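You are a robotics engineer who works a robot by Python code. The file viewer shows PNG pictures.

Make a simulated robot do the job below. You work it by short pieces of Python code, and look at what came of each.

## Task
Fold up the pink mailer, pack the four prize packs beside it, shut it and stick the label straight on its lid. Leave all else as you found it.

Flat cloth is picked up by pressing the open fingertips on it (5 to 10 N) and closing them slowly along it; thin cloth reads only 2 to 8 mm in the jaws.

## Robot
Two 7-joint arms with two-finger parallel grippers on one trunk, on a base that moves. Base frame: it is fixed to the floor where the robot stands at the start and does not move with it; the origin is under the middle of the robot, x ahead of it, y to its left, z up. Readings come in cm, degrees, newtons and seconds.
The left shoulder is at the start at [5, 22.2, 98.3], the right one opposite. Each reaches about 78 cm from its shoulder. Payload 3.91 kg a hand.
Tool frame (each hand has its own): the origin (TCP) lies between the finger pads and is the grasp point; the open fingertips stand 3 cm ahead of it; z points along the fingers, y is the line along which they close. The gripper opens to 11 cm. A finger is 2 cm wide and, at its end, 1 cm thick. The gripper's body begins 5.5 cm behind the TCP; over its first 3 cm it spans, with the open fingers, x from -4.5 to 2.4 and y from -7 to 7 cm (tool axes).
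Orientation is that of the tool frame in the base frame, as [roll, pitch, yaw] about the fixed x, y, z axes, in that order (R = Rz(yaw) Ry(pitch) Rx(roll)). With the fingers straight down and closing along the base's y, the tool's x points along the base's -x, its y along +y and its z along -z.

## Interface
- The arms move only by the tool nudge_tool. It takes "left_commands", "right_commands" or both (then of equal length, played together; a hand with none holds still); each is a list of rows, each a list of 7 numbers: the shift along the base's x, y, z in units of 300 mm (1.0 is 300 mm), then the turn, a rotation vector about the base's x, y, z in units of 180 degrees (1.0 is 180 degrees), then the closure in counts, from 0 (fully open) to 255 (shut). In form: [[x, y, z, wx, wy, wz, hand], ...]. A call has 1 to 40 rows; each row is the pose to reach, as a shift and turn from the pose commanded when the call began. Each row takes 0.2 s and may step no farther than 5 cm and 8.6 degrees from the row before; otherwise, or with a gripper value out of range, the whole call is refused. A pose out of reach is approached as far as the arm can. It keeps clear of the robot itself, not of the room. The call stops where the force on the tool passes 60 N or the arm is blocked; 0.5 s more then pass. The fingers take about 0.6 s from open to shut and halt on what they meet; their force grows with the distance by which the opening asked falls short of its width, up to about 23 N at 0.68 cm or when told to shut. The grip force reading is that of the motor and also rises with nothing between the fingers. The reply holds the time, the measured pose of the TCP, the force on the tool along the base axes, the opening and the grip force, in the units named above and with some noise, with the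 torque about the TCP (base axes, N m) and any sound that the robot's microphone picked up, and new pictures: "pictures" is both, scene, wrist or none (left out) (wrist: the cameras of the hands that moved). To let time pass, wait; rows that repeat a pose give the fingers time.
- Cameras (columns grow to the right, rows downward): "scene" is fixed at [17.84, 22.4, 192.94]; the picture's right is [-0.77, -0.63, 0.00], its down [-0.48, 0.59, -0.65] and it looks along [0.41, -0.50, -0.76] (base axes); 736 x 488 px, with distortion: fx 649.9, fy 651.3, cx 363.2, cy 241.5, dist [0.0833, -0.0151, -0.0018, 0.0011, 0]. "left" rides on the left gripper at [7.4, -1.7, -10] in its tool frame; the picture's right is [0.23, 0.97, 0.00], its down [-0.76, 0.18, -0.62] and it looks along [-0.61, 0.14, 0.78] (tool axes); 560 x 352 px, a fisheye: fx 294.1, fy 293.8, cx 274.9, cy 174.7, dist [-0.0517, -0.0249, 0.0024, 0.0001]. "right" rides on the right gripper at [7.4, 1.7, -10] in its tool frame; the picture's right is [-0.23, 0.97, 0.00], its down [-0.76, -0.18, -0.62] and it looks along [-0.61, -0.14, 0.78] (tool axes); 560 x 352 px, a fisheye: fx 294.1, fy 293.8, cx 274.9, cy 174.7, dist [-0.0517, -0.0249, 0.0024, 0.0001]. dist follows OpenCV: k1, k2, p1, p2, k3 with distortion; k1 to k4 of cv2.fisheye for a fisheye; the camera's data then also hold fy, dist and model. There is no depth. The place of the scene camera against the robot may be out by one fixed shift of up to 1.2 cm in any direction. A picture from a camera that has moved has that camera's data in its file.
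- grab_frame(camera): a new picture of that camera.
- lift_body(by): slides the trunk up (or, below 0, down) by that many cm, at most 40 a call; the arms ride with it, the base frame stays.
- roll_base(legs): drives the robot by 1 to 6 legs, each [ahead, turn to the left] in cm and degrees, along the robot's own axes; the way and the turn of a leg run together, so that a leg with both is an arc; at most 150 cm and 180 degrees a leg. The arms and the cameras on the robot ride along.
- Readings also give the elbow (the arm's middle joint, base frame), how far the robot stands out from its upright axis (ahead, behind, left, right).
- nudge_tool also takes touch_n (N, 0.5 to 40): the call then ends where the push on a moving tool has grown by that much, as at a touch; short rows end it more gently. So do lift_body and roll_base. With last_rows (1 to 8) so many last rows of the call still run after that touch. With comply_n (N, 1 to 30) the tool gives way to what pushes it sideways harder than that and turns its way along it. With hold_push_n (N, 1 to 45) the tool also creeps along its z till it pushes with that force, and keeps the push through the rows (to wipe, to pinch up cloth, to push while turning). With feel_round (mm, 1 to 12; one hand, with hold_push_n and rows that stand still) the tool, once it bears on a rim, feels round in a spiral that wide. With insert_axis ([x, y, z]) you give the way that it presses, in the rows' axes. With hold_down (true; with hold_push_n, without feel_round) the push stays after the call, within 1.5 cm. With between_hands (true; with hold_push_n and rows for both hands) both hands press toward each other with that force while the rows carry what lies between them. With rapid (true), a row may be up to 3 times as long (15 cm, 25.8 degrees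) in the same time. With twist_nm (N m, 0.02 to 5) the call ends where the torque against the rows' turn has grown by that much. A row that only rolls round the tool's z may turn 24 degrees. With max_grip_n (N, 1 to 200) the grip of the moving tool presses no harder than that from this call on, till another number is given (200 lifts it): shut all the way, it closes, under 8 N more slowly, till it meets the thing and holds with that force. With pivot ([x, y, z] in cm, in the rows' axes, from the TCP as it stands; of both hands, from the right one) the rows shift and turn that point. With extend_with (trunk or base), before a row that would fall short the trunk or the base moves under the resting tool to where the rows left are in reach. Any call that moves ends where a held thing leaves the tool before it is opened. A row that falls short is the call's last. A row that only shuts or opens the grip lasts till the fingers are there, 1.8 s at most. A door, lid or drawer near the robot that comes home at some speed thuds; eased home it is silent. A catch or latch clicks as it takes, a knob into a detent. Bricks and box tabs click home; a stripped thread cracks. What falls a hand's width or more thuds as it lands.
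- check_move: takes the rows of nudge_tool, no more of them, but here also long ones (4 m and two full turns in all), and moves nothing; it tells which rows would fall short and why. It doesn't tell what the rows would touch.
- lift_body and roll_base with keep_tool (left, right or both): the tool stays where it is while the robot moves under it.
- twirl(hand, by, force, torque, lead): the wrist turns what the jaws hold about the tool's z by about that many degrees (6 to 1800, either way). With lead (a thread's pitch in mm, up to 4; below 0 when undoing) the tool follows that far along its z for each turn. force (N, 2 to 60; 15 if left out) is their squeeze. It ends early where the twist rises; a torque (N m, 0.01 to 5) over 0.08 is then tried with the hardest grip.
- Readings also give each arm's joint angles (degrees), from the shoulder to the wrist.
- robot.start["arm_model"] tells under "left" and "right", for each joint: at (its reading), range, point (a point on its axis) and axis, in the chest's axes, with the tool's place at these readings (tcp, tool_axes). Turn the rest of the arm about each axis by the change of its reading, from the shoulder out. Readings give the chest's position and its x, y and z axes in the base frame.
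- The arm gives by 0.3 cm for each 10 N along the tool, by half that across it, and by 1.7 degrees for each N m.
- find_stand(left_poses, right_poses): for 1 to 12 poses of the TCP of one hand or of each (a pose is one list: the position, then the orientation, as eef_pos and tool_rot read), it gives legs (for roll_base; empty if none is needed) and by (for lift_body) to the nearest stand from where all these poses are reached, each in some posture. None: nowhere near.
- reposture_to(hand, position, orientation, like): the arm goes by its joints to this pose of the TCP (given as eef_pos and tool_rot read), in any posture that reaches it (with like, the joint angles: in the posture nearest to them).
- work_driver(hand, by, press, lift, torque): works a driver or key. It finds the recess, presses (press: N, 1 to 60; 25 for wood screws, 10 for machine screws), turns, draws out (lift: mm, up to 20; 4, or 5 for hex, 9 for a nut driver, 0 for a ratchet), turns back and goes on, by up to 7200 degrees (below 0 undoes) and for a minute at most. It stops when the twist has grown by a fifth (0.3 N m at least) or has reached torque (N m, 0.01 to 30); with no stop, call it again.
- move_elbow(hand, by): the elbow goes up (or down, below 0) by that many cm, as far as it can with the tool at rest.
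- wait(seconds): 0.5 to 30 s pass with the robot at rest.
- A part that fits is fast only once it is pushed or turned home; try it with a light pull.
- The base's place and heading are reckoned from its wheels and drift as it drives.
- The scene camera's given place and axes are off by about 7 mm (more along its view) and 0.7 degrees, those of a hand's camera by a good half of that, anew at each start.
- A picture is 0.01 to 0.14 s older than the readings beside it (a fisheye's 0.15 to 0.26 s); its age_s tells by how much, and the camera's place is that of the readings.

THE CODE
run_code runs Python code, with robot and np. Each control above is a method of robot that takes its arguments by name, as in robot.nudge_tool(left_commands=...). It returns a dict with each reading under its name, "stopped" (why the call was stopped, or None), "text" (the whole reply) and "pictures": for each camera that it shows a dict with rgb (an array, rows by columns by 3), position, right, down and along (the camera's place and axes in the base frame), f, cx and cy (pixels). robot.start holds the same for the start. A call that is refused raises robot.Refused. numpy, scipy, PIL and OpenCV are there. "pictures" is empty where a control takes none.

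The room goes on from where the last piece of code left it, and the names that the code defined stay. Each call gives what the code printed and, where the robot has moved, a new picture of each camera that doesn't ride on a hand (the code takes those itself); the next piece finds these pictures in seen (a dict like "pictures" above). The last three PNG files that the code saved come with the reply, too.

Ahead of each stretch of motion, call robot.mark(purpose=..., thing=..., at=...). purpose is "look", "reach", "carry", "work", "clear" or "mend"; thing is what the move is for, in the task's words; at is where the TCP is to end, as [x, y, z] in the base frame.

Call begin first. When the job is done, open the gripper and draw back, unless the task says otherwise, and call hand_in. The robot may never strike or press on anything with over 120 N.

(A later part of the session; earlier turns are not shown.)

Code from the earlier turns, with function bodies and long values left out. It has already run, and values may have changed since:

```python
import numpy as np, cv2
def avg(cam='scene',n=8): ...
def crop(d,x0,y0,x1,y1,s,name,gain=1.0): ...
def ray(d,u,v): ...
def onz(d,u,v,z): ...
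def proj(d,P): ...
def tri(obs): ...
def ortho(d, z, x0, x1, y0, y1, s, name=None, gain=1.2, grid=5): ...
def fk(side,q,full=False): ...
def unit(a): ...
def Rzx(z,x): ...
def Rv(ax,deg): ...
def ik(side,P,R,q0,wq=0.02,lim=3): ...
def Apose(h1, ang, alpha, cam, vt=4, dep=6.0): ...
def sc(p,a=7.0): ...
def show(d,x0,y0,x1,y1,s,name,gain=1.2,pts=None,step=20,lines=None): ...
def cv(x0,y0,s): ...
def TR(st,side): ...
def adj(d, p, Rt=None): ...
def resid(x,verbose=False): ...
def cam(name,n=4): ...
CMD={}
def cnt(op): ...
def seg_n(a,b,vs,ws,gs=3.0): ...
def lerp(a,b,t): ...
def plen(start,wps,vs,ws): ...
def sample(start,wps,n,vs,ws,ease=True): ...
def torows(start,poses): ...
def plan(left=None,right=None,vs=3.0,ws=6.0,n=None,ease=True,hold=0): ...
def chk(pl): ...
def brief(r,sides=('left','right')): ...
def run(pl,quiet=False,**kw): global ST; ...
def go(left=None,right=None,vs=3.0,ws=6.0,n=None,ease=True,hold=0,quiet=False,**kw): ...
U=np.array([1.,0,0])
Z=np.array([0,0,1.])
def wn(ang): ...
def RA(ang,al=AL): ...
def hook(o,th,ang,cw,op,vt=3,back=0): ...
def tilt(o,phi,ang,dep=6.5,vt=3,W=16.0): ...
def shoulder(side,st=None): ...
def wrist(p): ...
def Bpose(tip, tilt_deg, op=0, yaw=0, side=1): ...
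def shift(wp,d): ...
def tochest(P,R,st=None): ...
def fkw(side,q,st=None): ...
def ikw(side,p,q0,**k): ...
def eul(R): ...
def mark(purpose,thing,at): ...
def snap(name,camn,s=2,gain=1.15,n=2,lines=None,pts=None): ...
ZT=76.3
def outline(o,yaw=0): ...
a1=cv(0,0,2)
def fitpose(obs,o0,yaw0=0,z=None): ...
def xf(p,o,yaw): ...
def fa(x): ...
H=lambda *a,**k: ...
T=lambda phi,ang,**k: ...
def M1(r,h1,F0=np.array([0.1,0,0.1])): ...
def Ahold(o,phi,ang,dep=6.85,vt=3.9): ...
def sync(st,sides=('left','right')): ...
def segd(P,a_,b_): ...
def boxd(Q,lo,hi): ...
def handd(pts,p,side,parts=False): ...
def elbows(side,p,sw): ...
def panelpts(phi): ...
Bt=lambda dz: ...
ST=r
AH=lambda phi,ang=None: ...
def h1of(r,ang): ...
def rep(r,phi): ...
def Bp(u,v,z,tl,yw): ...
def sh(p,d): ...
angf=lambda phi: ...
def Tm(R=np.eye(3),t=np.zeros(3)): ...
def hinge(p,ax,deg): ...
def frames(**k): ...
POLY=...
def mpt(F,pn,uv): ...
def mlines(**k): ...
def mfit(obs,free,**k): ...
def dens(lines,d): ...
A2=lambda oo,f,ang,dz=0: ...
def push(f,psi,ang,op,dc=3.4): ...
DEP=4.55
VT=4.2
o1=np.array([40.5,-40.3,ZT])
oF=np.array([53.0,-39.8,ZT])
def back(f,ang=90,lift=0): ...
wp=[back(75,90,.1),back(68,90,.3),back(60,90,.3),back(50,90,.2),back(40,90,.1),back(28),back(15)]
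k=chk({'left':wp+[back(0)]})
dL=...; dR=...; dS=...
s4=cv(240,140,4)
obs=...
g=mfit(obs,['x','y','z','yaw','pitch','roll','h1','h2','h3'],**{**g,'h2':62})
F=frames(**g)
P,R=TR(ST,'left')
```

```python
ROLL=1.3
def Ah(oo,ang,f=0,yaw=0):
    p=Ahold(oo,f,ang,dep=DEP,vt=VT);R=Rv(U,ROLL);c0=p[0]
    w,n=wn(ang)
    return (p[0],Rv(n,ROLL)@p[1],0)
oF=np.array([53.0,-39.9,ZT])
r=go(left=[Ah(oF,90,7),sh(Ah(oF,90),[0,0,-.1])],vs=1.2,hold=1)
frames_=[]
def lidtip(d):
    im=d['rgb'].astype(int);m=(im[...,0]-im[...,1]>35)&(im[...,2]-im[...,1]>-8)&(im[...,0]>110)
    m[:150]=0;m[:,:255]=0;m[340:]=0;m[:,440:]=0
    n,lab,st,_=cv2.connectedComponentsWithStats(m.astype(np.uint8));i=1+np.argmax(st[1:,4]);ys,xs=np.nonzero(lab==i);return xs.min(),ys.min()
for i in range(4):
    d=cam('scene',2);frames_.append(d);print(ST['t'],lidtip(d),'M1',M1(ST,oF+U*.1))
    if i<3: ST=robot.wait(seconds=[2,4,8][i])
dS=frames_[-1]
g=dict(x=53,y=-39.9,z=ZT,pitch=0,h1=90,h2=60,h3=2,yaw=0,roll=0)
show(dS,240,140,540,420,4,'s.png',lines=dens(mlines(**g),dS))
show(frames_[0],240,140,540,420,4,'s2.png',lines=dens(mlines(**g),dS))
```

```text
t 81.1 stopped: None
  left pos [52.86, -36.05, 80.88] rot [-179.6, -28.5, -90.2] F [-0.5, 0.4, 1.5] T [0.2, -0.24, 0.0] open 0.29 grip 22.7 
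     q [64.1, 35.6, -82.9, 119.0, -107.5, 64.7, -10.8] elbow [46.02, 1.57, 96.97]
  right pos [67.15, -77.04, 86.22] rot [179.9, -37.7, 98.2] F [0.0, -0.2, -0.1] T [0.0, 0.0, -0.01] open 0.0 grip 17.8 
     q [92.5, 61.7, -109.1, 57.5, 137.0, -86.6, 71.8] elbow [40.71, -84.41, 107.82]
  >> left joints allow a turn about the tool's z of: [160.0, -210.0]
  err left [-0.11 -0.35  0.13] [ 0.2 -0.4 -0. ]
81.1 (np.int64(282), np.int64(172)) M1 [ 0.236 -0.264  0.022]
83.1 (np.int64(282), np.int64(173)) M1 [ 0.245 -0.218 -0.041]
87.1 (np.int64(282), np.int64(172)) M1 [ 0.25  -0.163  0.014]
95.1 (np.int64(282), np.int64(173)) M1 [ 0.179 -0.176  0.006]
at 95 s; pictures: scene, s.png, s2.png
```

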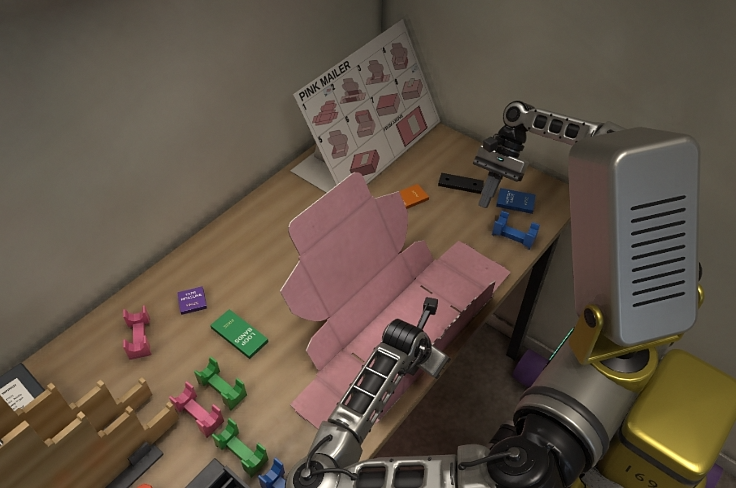

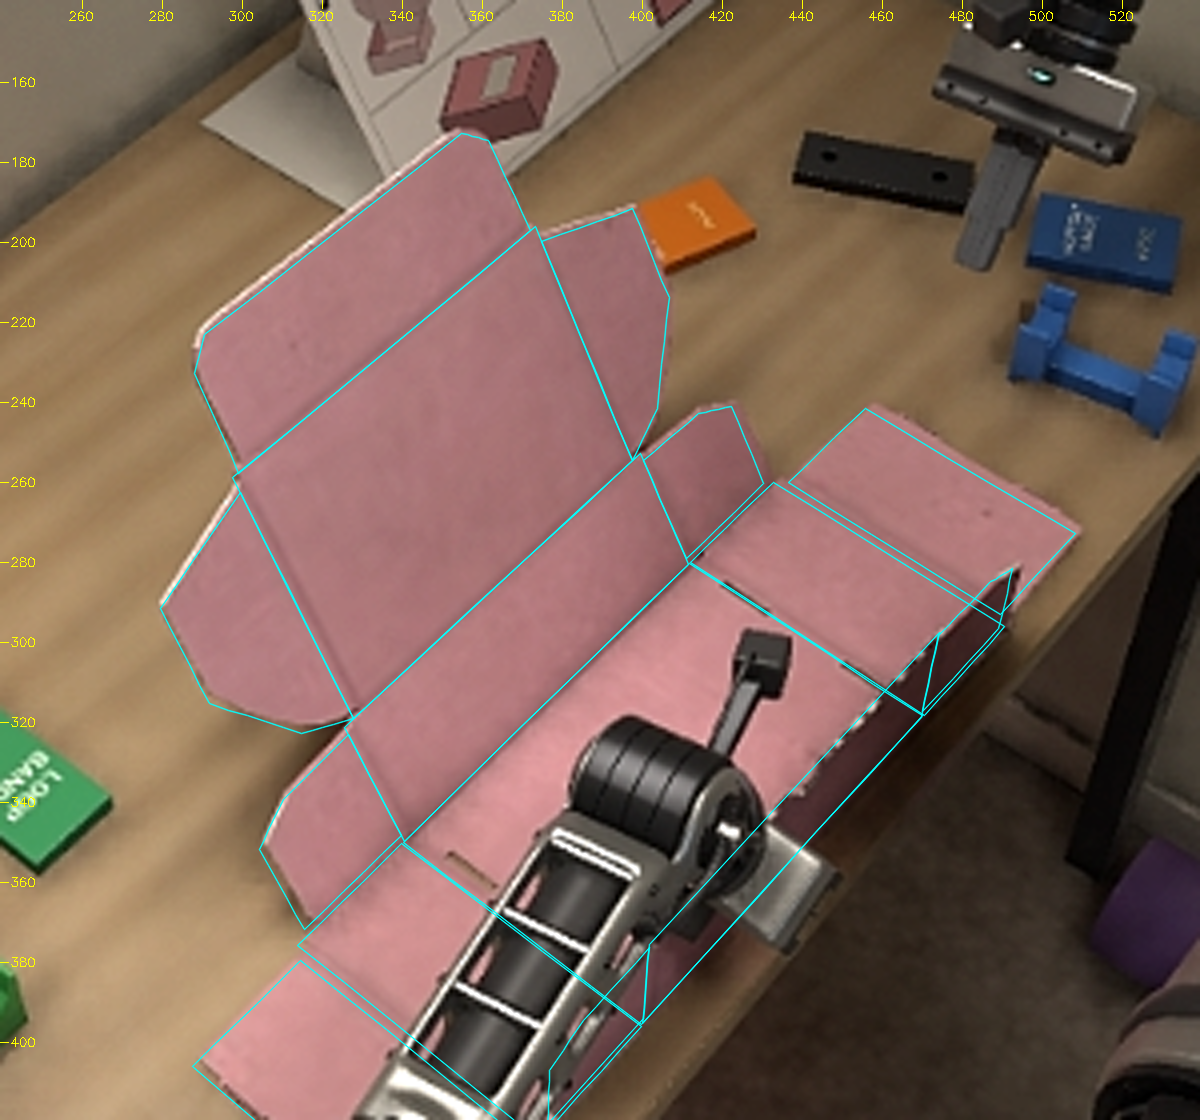

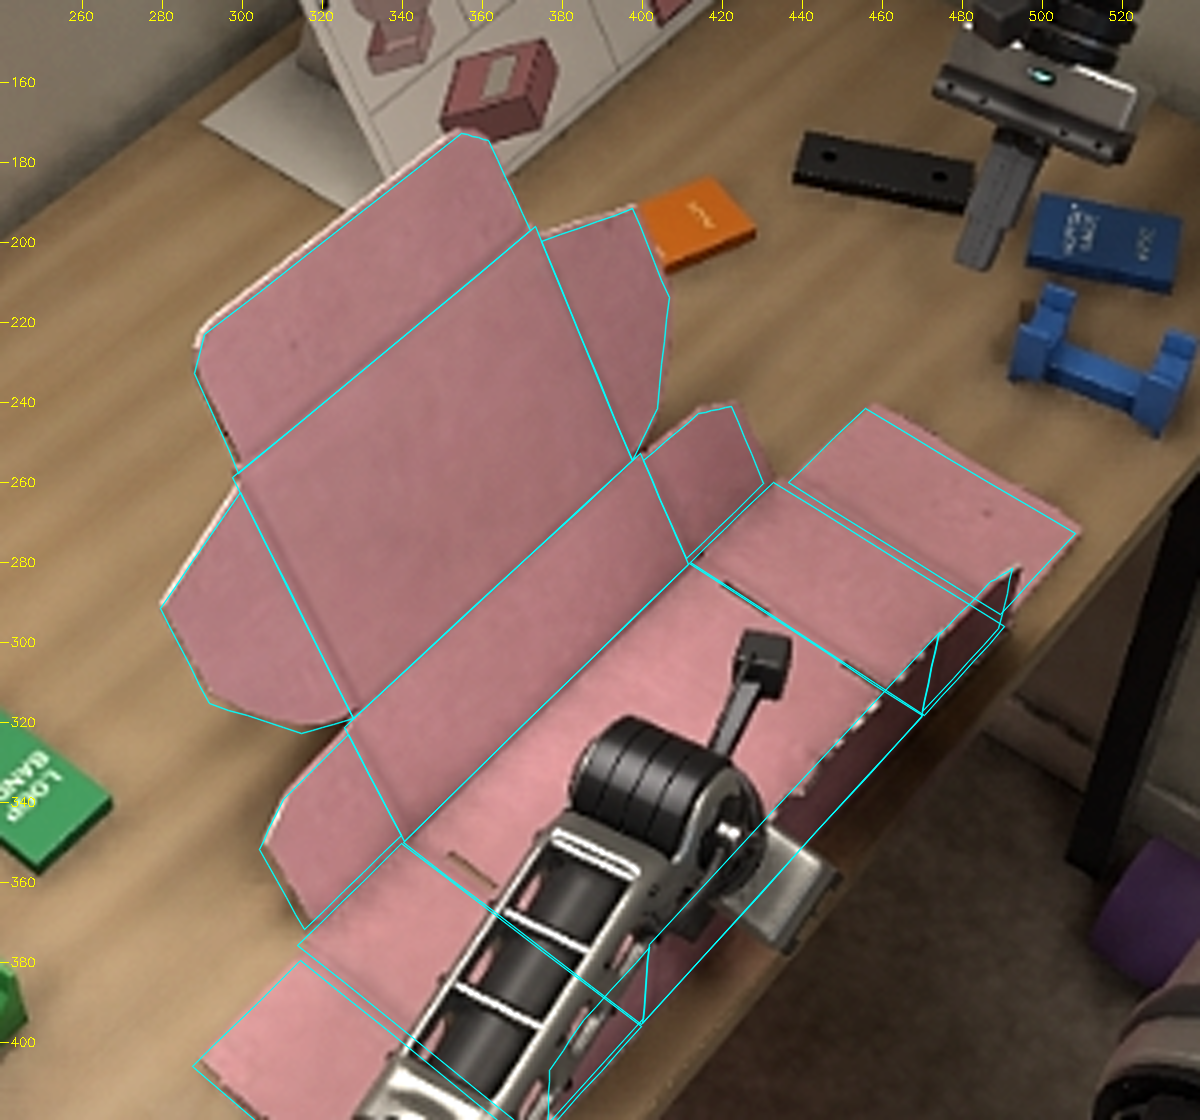

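```python
from matplotlib.path import Path as MPath
GRID={}
for pn,pl in POLY.items():
    A_=np.array(pl,float);e=np.concatenate([np.linspace(A_[i],A_[(i+1)%len(A_)],max(2,int(np.linalg.norm(A_[(i+1)%len(A_)]-A_[i])/0.6))) for i in range(len(A_))])
    gx,gy=np.meshgrid(np.arange(A_[:,0].min(),A_[:,0].max(),1.0),np.arange(A_[:,1].min(),A_[:,1].max(),1.0));G_=np.c_[gx.ravel(),gy.ravel()]
    G_=G_[MPath(A_).contains_points(G_)];Q=np.r_[e,G_];GRID[pn]=np.c_[Q,np.zeros(len(Q)),np.ones(len(Q))]
def clear(p,side,thr=1.0,extra=None,**k):
    F=frames(**k);out=[]
    sets={pn:(GRID[pn]@F[pn].T)[:,:3] for pn in GRID}
    if extra: sets.update(extra)
    for pn,pts in sets.items():
        for part,dv in handd(pts,p,side,'fingers').items():
            if dv<thr: out.append('%s-%s:%.1f'%(part,pn,dv))
    low=min((p[0]+p[1]@np.array(c_))[2] for c_ in [(x,y,z) for x in(-4.5,2.4) for y in(-6.3,6.3) for z in(-5.5,-10.5)])-(ZT-.28)
    if low<1.5: out.append('body-table:%.1f'%low)
    return out
def handpts(p,side):
    cy=1.7 if side=='right' else -1.7;Q=[(x,y,z) for x in(-4.5,-1,2.4) for y in np.linspace(-6.3,6.3,7) for z in(-5.5,-8,-10.5)]
    Q+=[np.array([8.2,cy*1.1,-11])+2.3*np.array(d) for d in((1,0,0),(-1,0,0),(0,1,0),(0,-1,0),(0,0,1),(0,0,-1))]
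    Q+=[(4*np.cos(t),4*np.sin(t),z) for t in np.arange(0,6.3,.8) for z in(-13,-17,-21)]+[(x,s*(p[2]/2+y),z) for x in(-1,1) for s in(1,-1) for y in(0,1.5) for z in(3,0,-3)]
    return p[0]+np.array(Q,float)@p[1].T
# blue cradle corners from the right camera and the scene
for nm,ps,pr in(('prong a',(502.7,211),(120,186)),('prong b',(535,223),(121,187))): pass
for px in((493,235),(529.5,249),(503,211.5),(497,224),(534,223),(528,236)): print(px,[onz(dS,*px,z).round(1).tolist() for z in(76.0,80.0)])
oF=np.array([53.0,-35.0,ZT])
def BF(u,v,z,tl,yw=0,op=0): return Bpose(oF+[u,v,z],tl,op,yaw=yw)
earB=[(BF(21,-21,3.6,60),60,0),(BF(20.3,-16.9,3.6,60),60,0),(BF(16.8,-16.9,4.4,60),86,8),(BF(14.8,-16.6,4.6,60,-5),84,35),(BF(13.6,-15.2,5.0,58,-12),74,62),(BF(13.3,-12.4,5.4,56,-20),62,88),(BF(13.6,-10.2,5.5,55,-28),54,112),(BF(14.0,-8.8,5.5,55,-32),50,128)]
Ap=Ah(oF,90)
for p,b_,e_ in earB: print(b_,e_,clear(p,'right',1.2,{'A':handpts(Ap,'left')},x=53,y=-35,h1=90,h2=b_,h3=2,eBR=e_))
def fe(e_,tl,yw,rad=4.8,z=3.2):
    t=np.radians(e_);g_=np.array([np.sin(t),-np.cos(t)]);m=np.array([-np.cos(t),-np.sin(t)])
    d=Bpose([0,0,0],tl,0,yw)[1];sup=abs(d[:2,0]@m)+abs(d[:2,1]@m)
    q=np.array([.1,-12.1])+rad*g_+(sup+.14)*m
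    return BF(q[0],q[1],z,tl,yw)
earF=[(BF(9,-19,9,45,-15),0),(BF(0,-21,10,38),0),(BF(-2.6,-19,5,35),0),(fe(0,35,0),0)]+[(fe(e_,35,y_),e_) for e_,y_ in((25,0),(50,0),(75,0),(100,5),(120,10),(136,12))]
for p,e_ in earF: print(e_,clear(p,'right',1.2,{'A':handpts(Ap,'left')},x=53,y=-35,h1=90,h2=60,h3=2,eBR=65,eFR=e_))
chk({'right':[p for p,_,_ in earB]+[p for p,_ in earF],'left':[Ap]*(len(earB)+len(earF))})
```

```text
Traceback (most recent call last):
  File "code46", line 2, in <module>
    from matplotlib.path import Path as MPath
ModuleNotFoundError: No module named 'matplotlib'
at 95 s; pictures: none, as the robot has not moved
```

```python
GRID={}
for pn,pl in POLY.items():
    A_=np.array(pl,float);e=np.concatenate([np.linspace(A_[i],A_[(i+1)%len(A_)],max(2,int(np.linalg.norm(A_[(i+1)%len(A_)]-A_[i])/0.6))) for i in range(len(A_))])
    gx,gy=np.meshgrid(np.arange(A_[:,0].min(),A_[:,0].max(),1.0),np.arange(A_[:,1].min(),A_[:,1].max(),1.0));G_=np.c_[gx.ravel(),gy.ravel()]
    G_=G_[[cv2.pointPolygonTest(A_.astype(np.float32),(float(x_),float(y_)),False)>0 for x_,y_ in G_]];Q=np.r_[e,G_];GRID[pn]=np.c_[Q,np.zeros(len(Q)),np.ones(len(Q))]
def clear(p,side,thr=1.0,extra=None,**k):
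    F=frames(**k);out=[]
    sets={pn:(GRID[pn]@F[pn].T)[:,:3] for pn in GRID}
    if extra: sets.update(extra)
    for pn,pts in sets.items():
        for part,dv in handd(pts,p,side,'fingers').items():
            if dv<thr: out.append('%s-%s:%.1f'%(part,pn,dv))
    low=min((p[0]+p[1]@np.array(c_))[2] for c_ in [(x,y,z) for x in(-4.5,2.4) for y in(-6.3,6.3) for z in(-5.5,-10.5)])-(ZT-.28)
    if low<1.5: out.append('body-table:%.1f'%low)
    return out
def handpts(p,side):
    cy=1.7 if side=='right' else -1.7;Q=[(x,y,z) for x in(-4.5,-1,2.4) for y in np.linspace(-6.3,6.3,7) for z in(-5.5,-8,-10.5)]
    Q+=[np.array([8.2,cy*1.1,-11])+2.3*np.array(d) for d in((1,0,0),(-1,0,0),(0,1,0),(0,-1,0),(0,0,1),(0,0,-1))]
    Q+=[(4*np.cos(t),4*np.sin(t),z) for t in np.arange(0,6.3,.8) for z in(-13,-17,-21)]+[(x,s*(p[2]/2+y),z) for x in(-1,1) for s in(1,-1) for y in(0,1.5) for z in(3,0,-3)]
    return p[0]+np.array(Q,float)@p[1].T
for px in((493,235),(529.5,249),(503,211.5),(497,224),(534,223),(528,236)): print(px,[onz(dS,*px,z).round(1).tolist() for z in(76.0,80.0)])
oF=np.array([53.0,-35.0,ZT])
def BF(u,v,z,tl,yw=0,op=0): return Bpose(oF+[u,v,z],tl,op,yaw=yw)
earB=[(BF(21,-21,3.6,60),60,0),(BF(20.3,-16.9,3.6,60),60,0),(BF(16.8,-16.9,4.4,60),86,8),(BF(14.8,-16.6,4.6,60,-5),84,35),(BF(13.6,-15.2,5.0,58,-12),74,62),(BF(13.3,-12.4,5.4,56,-20),62,88),(BF(13.6,-10.2,5.5,55,-28),54,112),(BF(14.0,-8.8,5.5,55,-32),50,128)]
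Ap=Ah(oF,90)
for p,b_,e_ in earB: print(b_,e_,clear(p,'right',1.2,{'A':handpts(Ap,'left')},x=53,y=-35,h1=90,h2=b_,h3=2,eBR=e_))
def fe(e_,tl,yw,rad=4.8,z=3.2):
    t=np.radians(e_);g_=np.array([np.sin(t),-np.cos(t)]);m=np.array([-np.cos(t),-np.sin(t)])
    d=Bpose([0,0,0],tl,0,yw)[1];sup=abs(d[:2,0]@m)+abs(d[:2,1]@m)
    q=np.array([.1,-12.1])+rad*g_+(sup+.14)*m
    return BF(q[0],q[1],z,tl,yw)
earF=[(BF(9,-19,9,45,-15),0),(BF(0,-21,10,38),0),(BF(-2.6,-19,5,35),0),(fe(0,35,0),0)]+[(fe(e_,35,y_),e_) for e_,y_ in((25,0),(50,0),(75,0),(100,5),(120,10),(136,12))]
for p,e_ in earF: print(e_,clear(p,'right',1.2,{'A':handpts(Ap,'left')},x=53,y=-35,h1=90,h2=60,h3=2,eBR=65,eFR=e_))
k=chk({'right':[p for p,_,_ in earB]+[p for p,_ in earF],'left':[Ap]*(len(earB)+len(earF))})
```

```text
(493, 235) [[63.0, -76.1, 76.0], [61.4, -72.7, 80.0]]
(529.5, 249) [[54.0, -77.9, 76.0], [52.7, -74.5, 80.0]]
(503, 211.5) [[65.5, -84.3, 76.0], [63.8, -80.6, 80.0]]
(497, 224) [[64.2, -79.8, 76.0], [62.6, -76.2, 80.0]]
(534, 223) [[57.6, -85.9, 76.0], [56.2, -82.2, 80.0]]
(528, 236) [[56.4, -81.3, 76.0], [55.1, -77.7, 80.0]]
60 0 []
60 0 ['f1-eBR:1.0', 'f-1-eBR:-0.4']
86 8 ['f1-eBR:0.9', 'f-1-eBR:-0.3']
84 35 ['f1-eBR:0.8', 'f-1-eBR:0.2']
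74 62 ['f1-eBR:0.7', 'f-1-eBR:0.1']
62 88 ['f1-eBR:-0.1', 'f-1-eBR:-0.1']
54 112 ['f1-eBR:0.1', 'f-1-eBR:-0.2']
50 128 ['f1-eBR:0.4', 'f-1-eBR:0.4']
0 []
0 []
0 []
0 ['f1-eFR:-0.5', 'f-1-eFR:1.1']
25 ['f1-eFR:0.3', 'f-1-eFR:1.1']
50 ['f1-eFR:0.4', 'f-1-eFR:0.9']
75 ['f1-eFR:0.4', 'f-1-eFR:0.6']
100 ['f1-eFR:0.5', 'f-1-eFR:0.4']
120 ['f1-eFR:0.7', 'f-1-eFR:0.4']
136 ['f1-eFR:0.8', 'f-1-eFR:0.4', 'body-eBR:1.0']
every row is in reach
at 95 s; pictures: scene
```

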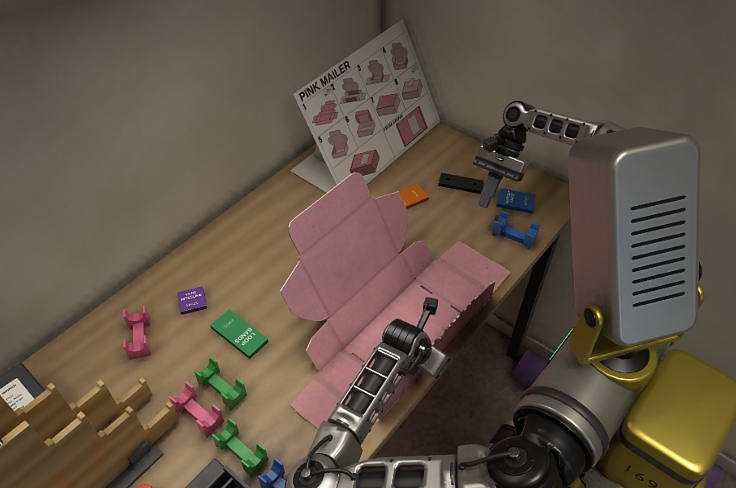

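```python
mark('reach','pink mailer right back ear',BF(21.3,-16.9,3.6,60)[0])
Ap=sh(Ah(oF,90),[0,0.2,-.1])
r=go(left=[sh(Ap,[0,-2.5,.15]),Ap],right=[BF(21,-24,5,57,2),BF(21.6,-20,3.8,60),BF(21.3,-16.9,3.6,60)],vs=2.5,quiet=True)
mark('work','pink mailer right back ear',earB[-1][0][0])
r=go(right=[p for p,_,_ in earB[2:5]],vs=1.2)
dS=cam('scene',2);dR=snap('a.png','right')
G=dict(x=53,y=-35,h1=90,h2=74,h3=2,eBR=62)
show(dS,240,140,540,420,4,'s.png',lines=dens(mlines(**G),dS))
```

```text
t 99.8 stopped: None
  left pos [52.91, -30.68, 80.84] rot [-179.7, -28.8, -90.1] F [-1.7, 0.9, 2.7] T [0.03, -0.15, -0.04] open 0.29 grip 23.1 
     q [62.8, 46.4, -81.3, 122.5, -103.0, 62.8, -18.8] elbow [42.37, 5.67, 97.9]
  right pos [66.02, -52.88, 82.47] rot [179.6, -57.6, 78.3] F [0.7, -0.6, -1.6] T [-0.1, 0.02, -0.06] open 0.0 grip 18.3 
     q [64.6, 60.8, -85.2, 96.6, 133.0, -39.2, 105.5] elbow [39.42, -84.4, 101.07]
  >> right joints allow a turn about the tool's z of: [80.0, -290.0]
  err right [-0.05 -0.19 -0.42] [-0.4 -0.1 -0. ]
at 100 s; pictures: scene, a.png, s.png
```

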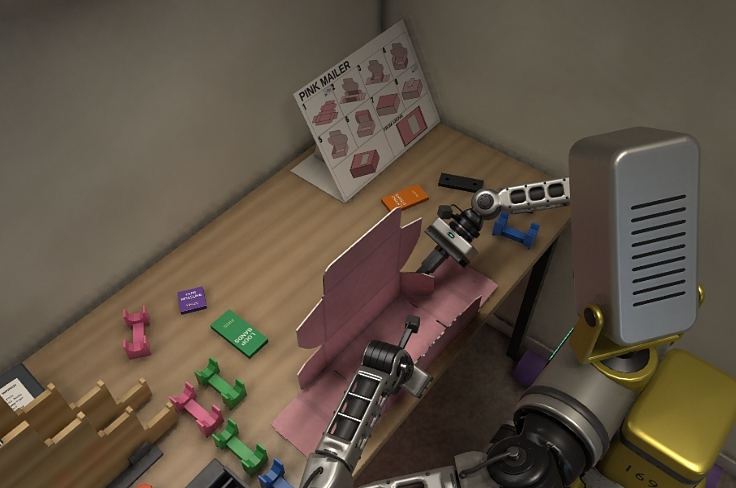

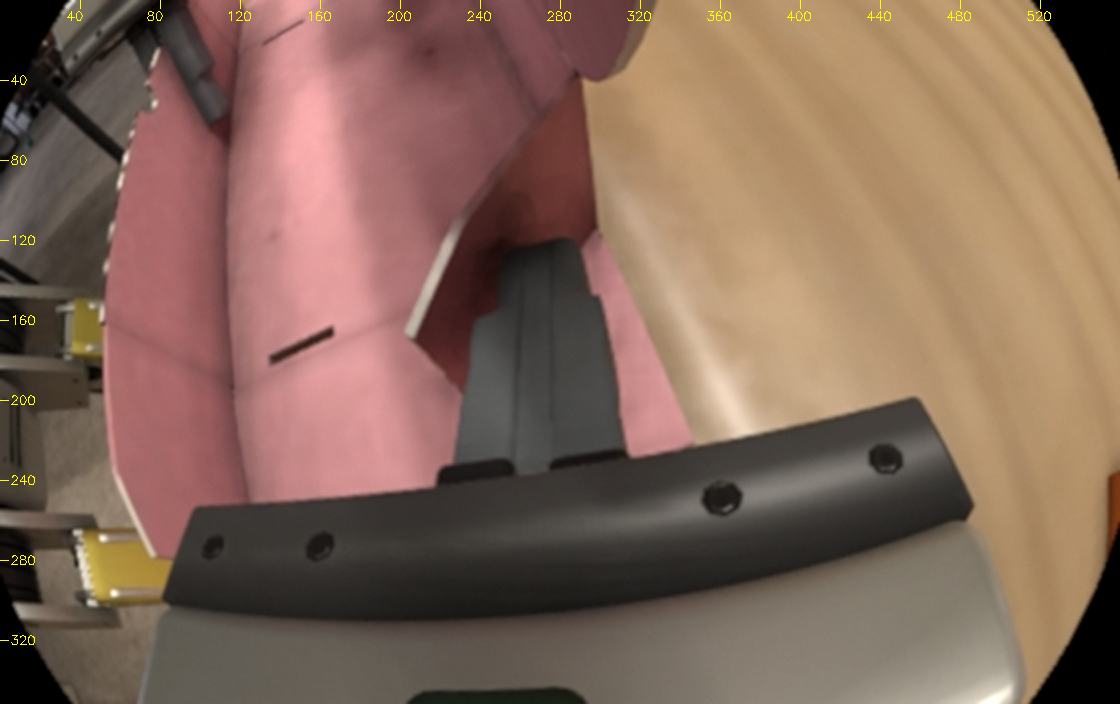

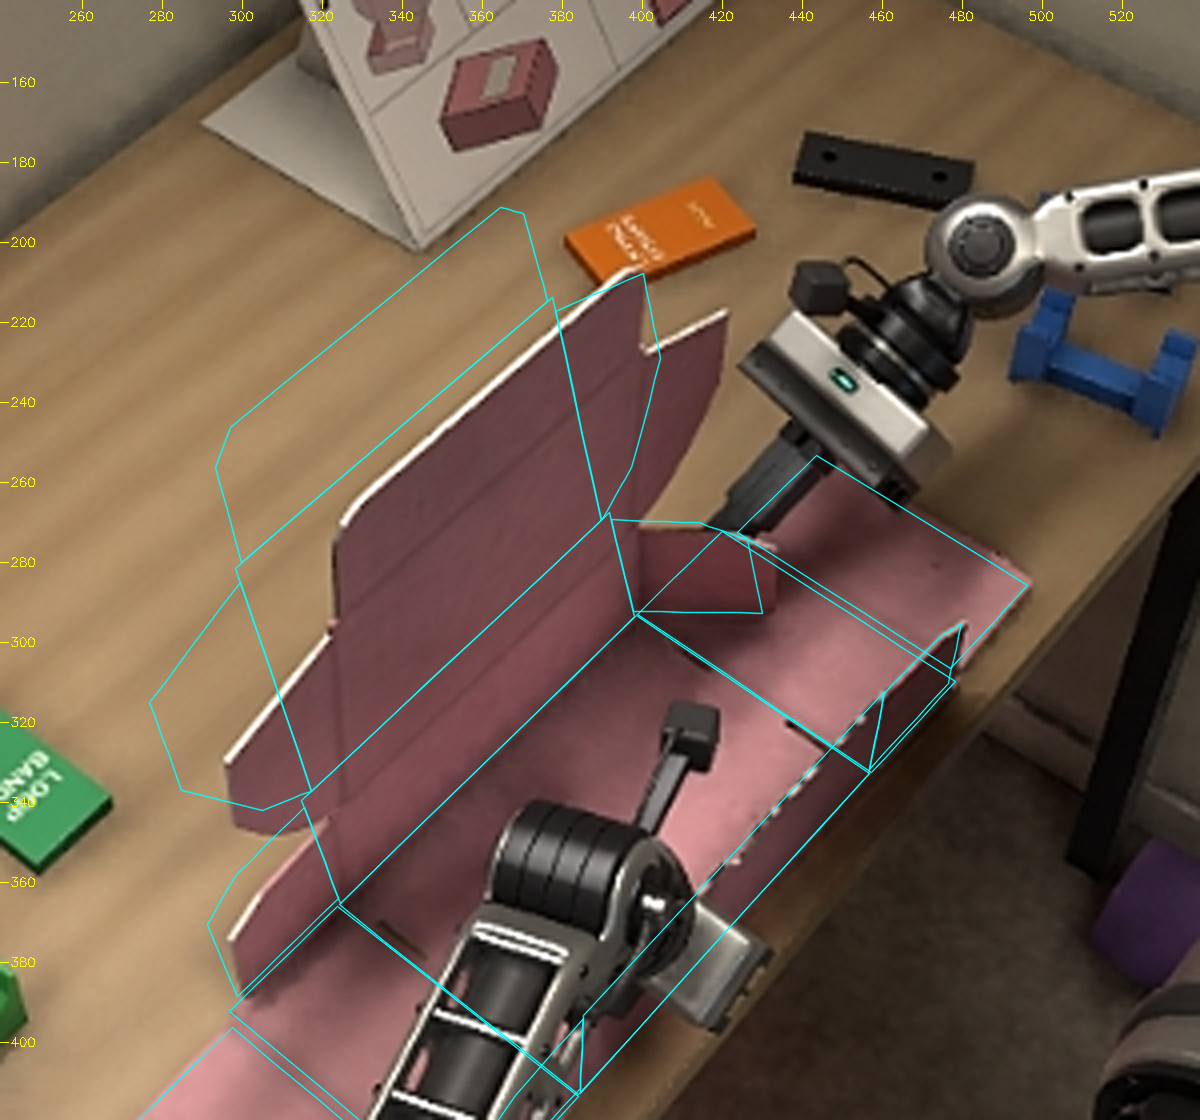

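```python
wp=[BF(12.6,-13.3,5.1,57,-18),BF(12.0,-11.3,5.1,55,-26),BF(12.5,-9.3,5.1,55,-32)]
r=go(right=wp,vs=1.2,hold=2)
dS=cam('scene',2);dR=snap('a.png','right')
G=dict(x=53,y=-35,h1=90,h2=85,h3=2,eBR=130)
show(dS,240,140,540,420,4,'s.png',lines=dens(mlines(**G),dS))
```

```text
t 101.5 stopped: None
  left pos [52.86, -30.66, 80.8] rot [-179.7, -28.3, -90.1] F [-0.7, 0.2, 0.7] T [0.29, -0.2, 0.11] open 0.28 grip 23.0 
     q [64.1, 46.2, -82.8, 122.5, -103.1, 62.5, -18.0] elbow [43.13, 5.59, 98.32]
  right pos [64.14, -46.6, 82.98] rot [179.6, -54.7, 58.2] F [-0.5, -0.7, 0.6] T [0.02, -0.04, -0.02] open 0.0 grip 18.1 
     q [109.8, 42.7, -145.8, 116.3, 136.2, 12.4, 136.0] elbow [46.87, -78.56, 113.82]
  >> right joints allow a turn about the tool's z of: [60.0, -310.0]
  err right [-0.06 -0.22 -0.14] [-0.4 -0.  -0.1]
at 102 s; pictures: scene, a.png, s.png
```

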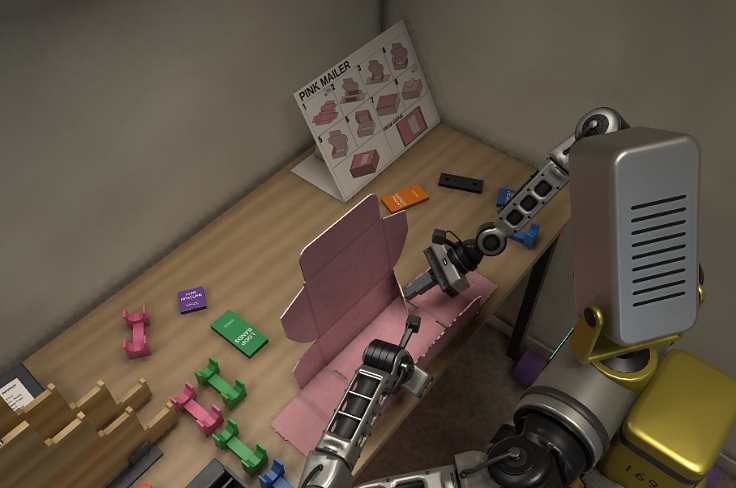

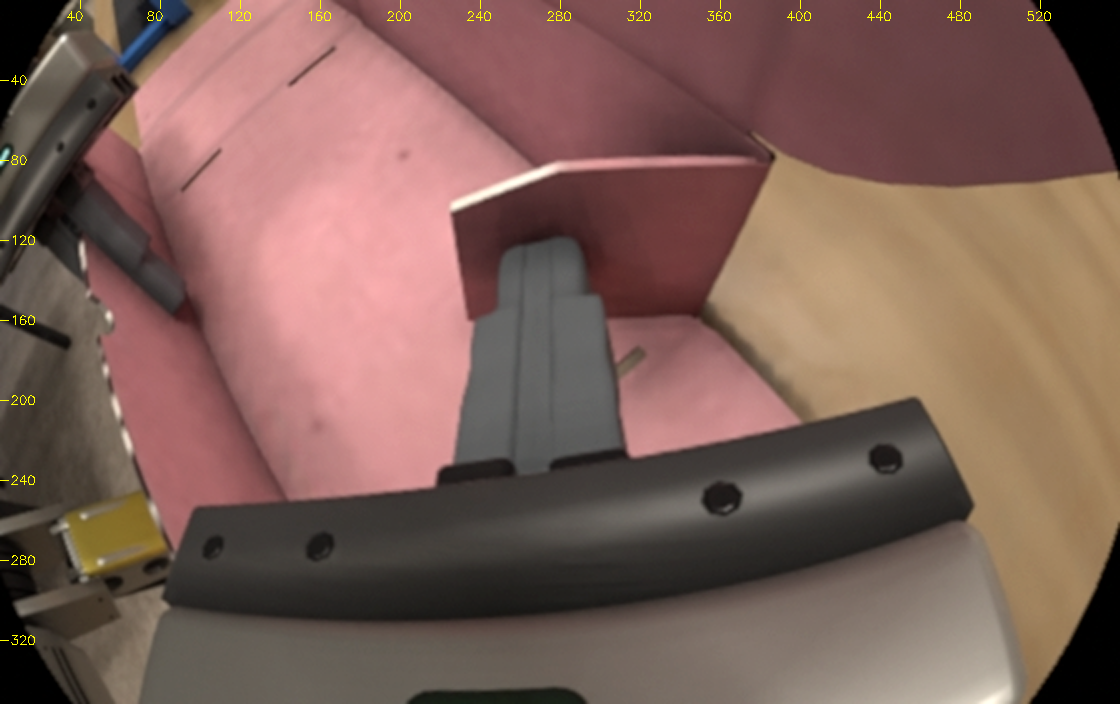

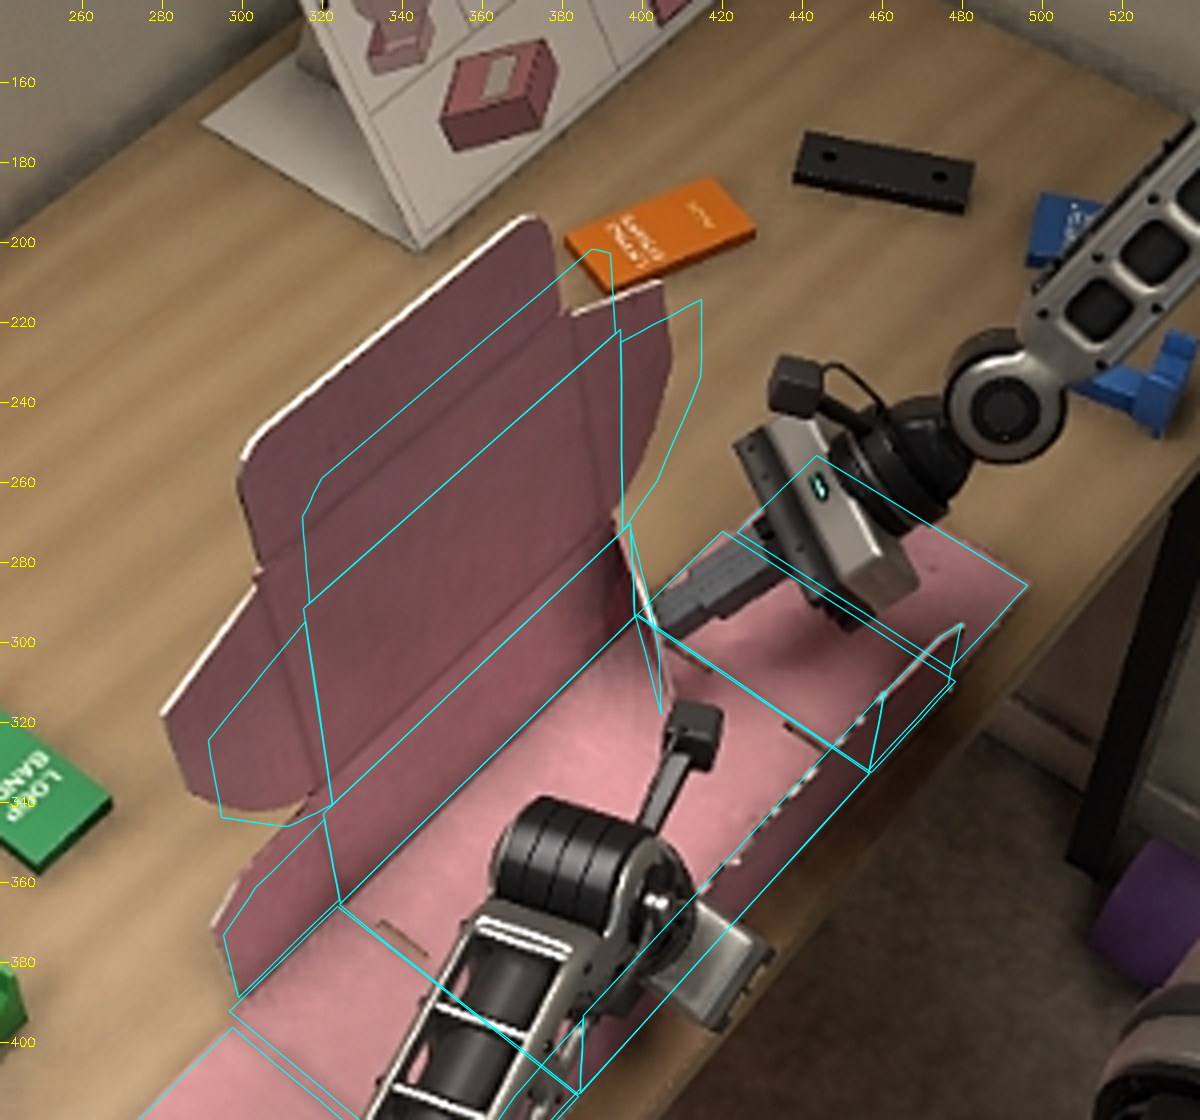

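```python
r=go(right=[BF(13.7,-8.5,5.2,54,-30)],n=3,quiet=True)
r=robot.wait(seconds=4);ST=r
dS=cam('scene',2);show(dS,240,140,540,420,4,'s2.png',lines=dens(mlines(**{**G,'h2':70,'eBR':135}),dS))
out=[BF(11.5,-11,5.6,52,-20),BF(9,-15,7,46,-10),BF(6,-19,9.5,42,-5),BF(0.5,-21,10,38),BF(-2.8,-19.5,6,35),sh(fe(0,35,0),[-.8,0,0])]
fold=[fe(e_,35,y_) for e_,y_ in((10,0),(25,0),(50,0),(75,0),(100,5),(120,8),(138,10))]
for p in sample(CMD['right'],out,14,3,6,False): print(clear(p,'right',0.8,x=53,y=-35,h1=90,h2=65,h3=2,eBR=135),end=' ')
k=chk({'right':out+fold})
if 'every row' in k['text']:
    mark('reach','pink mailer right front ear',out[-1][0])
    r=go(right=out,vs=2.6)
    dS=cam('scene',2);dR=snap('a.png','right')
    G=dict(x=53,y=-35,h1=90,h2=65,h3=2,eBR=65)
    show(dS,240,140,540,420,4,'s.png',lines=dens(mlines(**G),dS))
```

```text
[] [] [] [] [] [] [] [] [] [] [] [] [] ['f1-eFR:0.3'] every row is in reach
t 109.4 stopped: None
  left pos [52.84, -30.66, 80.81] rot [-179.7, -28.3, -90.2] F [-0.9, -0.2, 1.1] T [0.31, -0.16, 0.05] open 0.29 grip 22.8 
     q [63.8, 46.2, -82.3, 122.5, -103.0, 62.8, -18.1] elbow [42.86, 5.75, 98.75]
  right pos [51.0, -53.63, 81.52] rot [179.7, -34.6, 90.0] F [-0.6, 0.0, -0.3] T [0.02, 0.0, 0.0] open 0.0 grip 18.1 
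     q [97.9, 71.2, -122.9, 128.9, 100.3, -40.3, 136.1] elbow [36.27, -86.73, 108.1]
  >> right joints allow a turn about the tool's z of: [40.0, -310.0]
  err right [-0.16 -0.01 -0.44] [-0.4 -0.2 -0.2]
at 109 s; pictures: scene, s2.png, a.png, s.png
```

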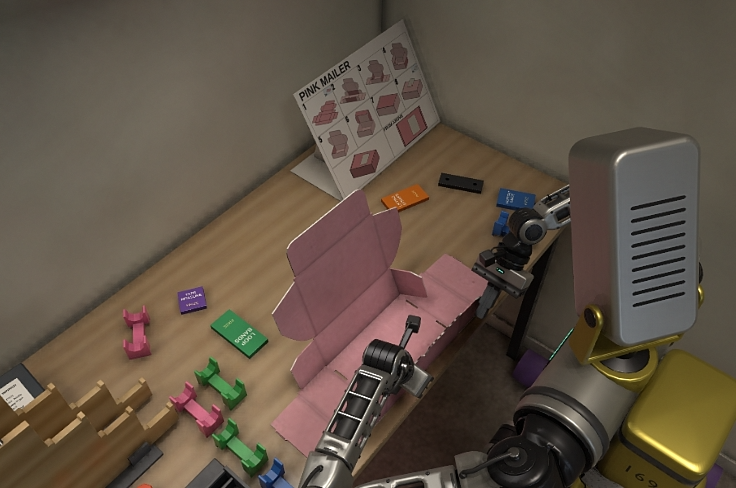

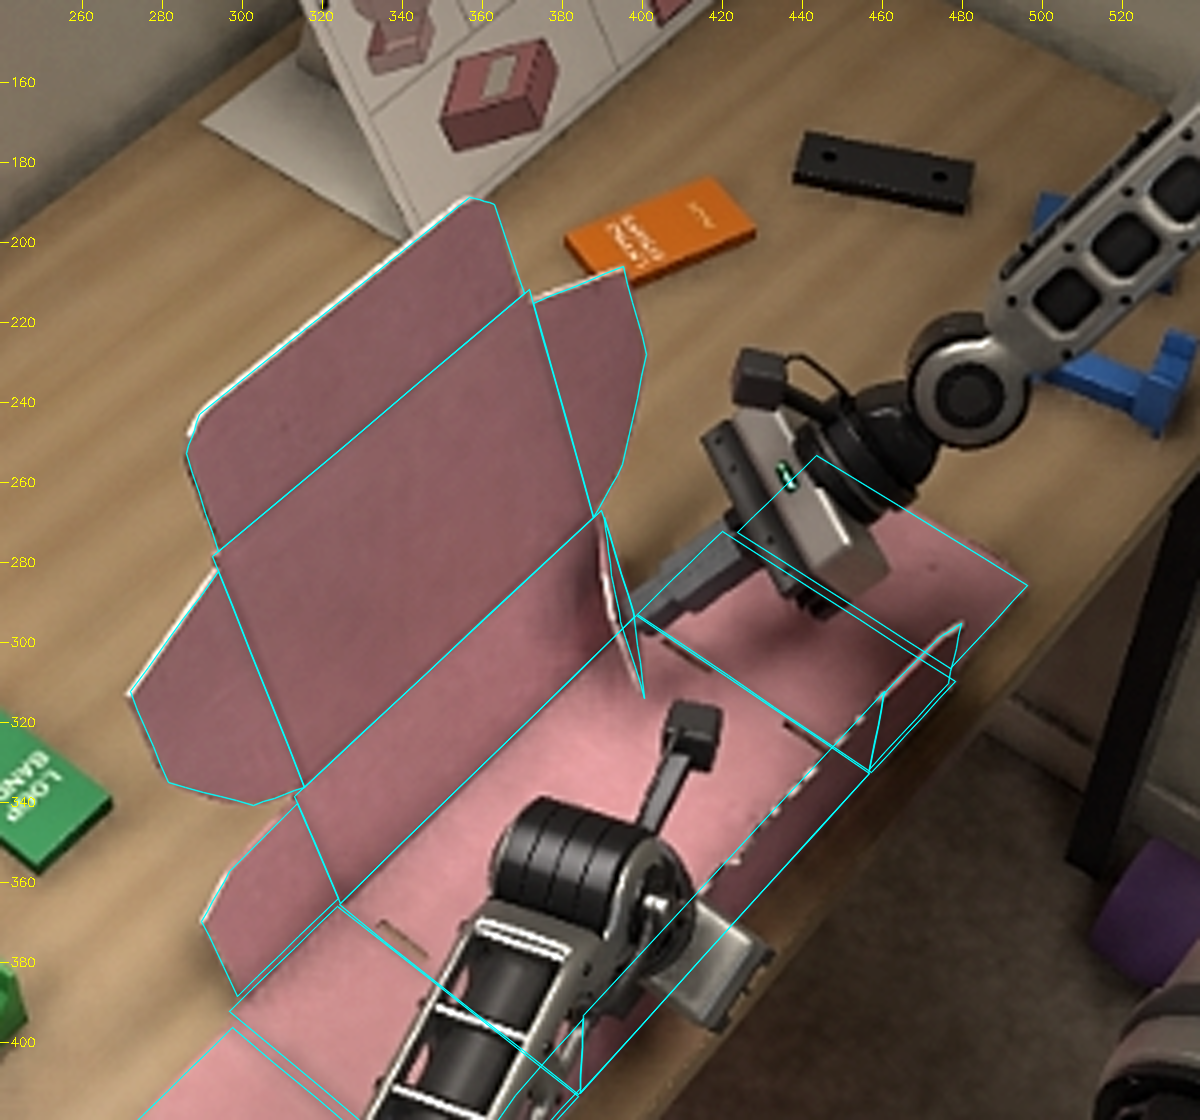

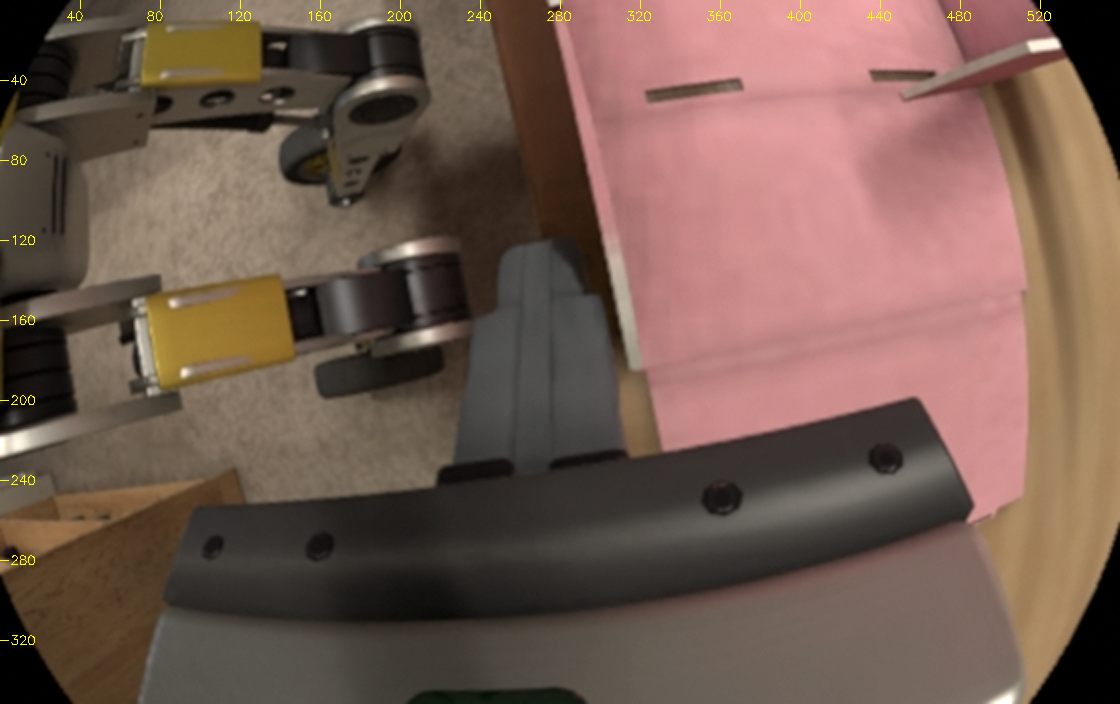

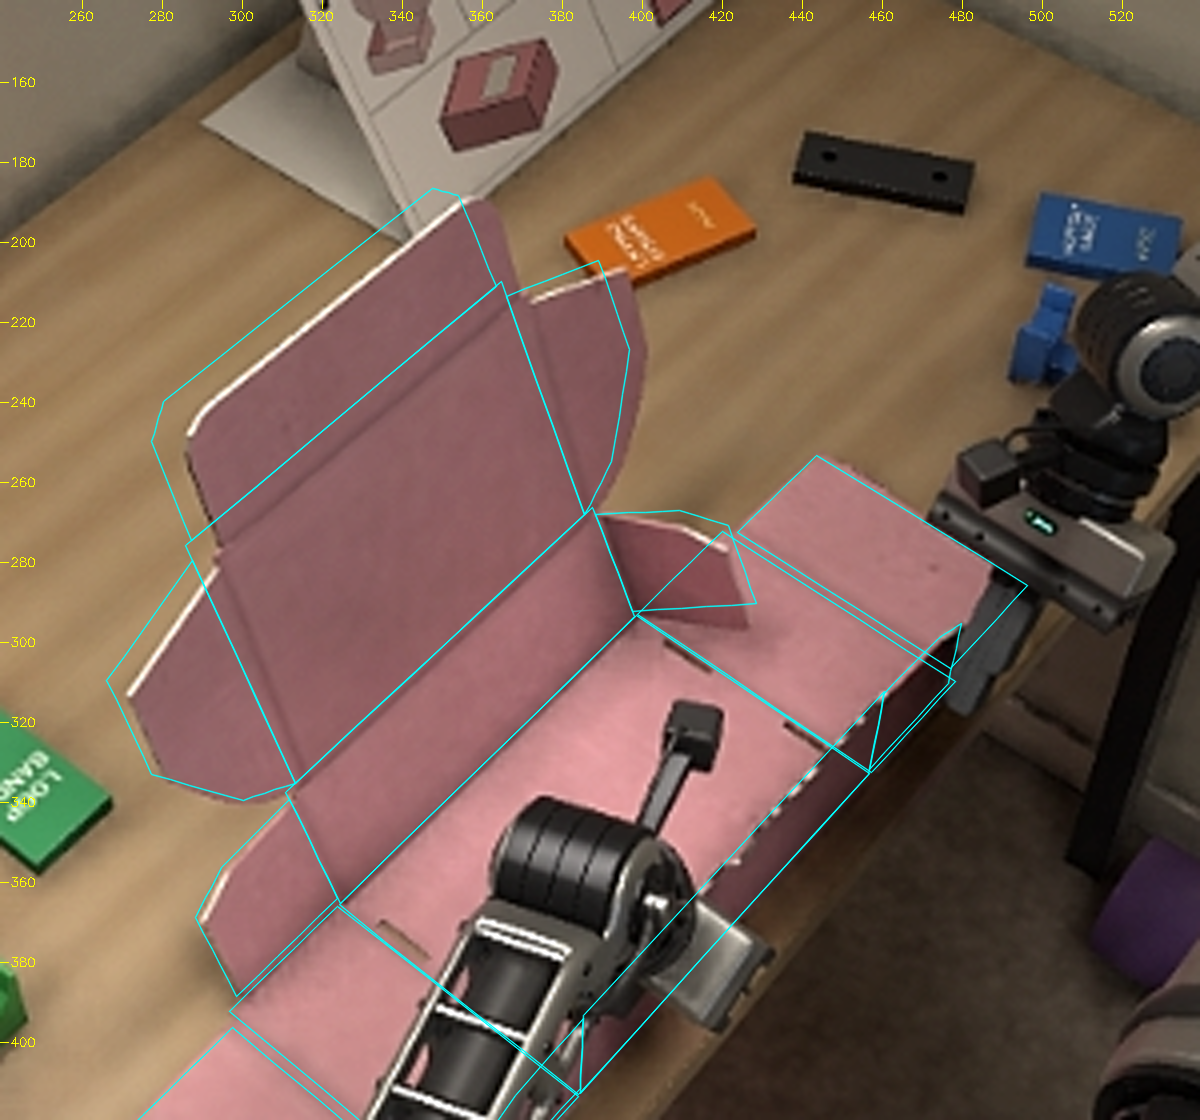

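```python
mark('work','pink mailer right front ear',fold[-1][0])
fold=[sh(fe(e_,35,y_),[0,0,.5]) for e_,y_ in((10,0),(25,0),(50,0),(75,0),(100,4),(120,6),(140,8))]
print(clear(fold[-1],'right',1.0,x=53,y=-35,h1=90,h2=70,h3=2,eBR=75,eFR=138))
r=go(right=fold,vs=1.4,hold=1)
dS=cam('scene',2);dR=snap('a.png','right')
G=dict(x=53,y=-35,h1=90,h2=70,h3=2,eBR=75,eFR=135)
show(dS,240,140,540,420,4,'s.png',lines=dens(mlines(**G),dS))
```

```text
['f1-eFR:0.6', 'f-1-eFR:0.2']
t 111.7 stopped: None
  left pos [52.85, -30.62, 80.8] rot [-179.7, -28.3, -89.9] F [0.0, 1.7, 1.1] T [0.26, -0.22, 0.18] open 0.29 grip 22.7 
     q [64.3, 46.3, -82.0, 122.9, -102.6, 63.3, -17.6] elbow [43.07, 5.34, 97.89]
  right pos [57.71, -46.21, 82.15] rot [179.5, -34.7, 98.4] F [-0.4, -0.6, 0.1] T [0.0, -0.02, 0.0] open 0.0 grip 18.2 
     q [96.4, 48.9, -116.7, 112.4, 113.3, -41.4, 129.7] elbow [45.81, -80.51, 108.59]
  >> right joints allow a turn about the tool's z of: [70.0, -300.0]
  err right [ 0.2  -0.17 -0.31] [-0.2 -0.4  0.1]
at 112 s; pictures: scene, a.png, s.png
```

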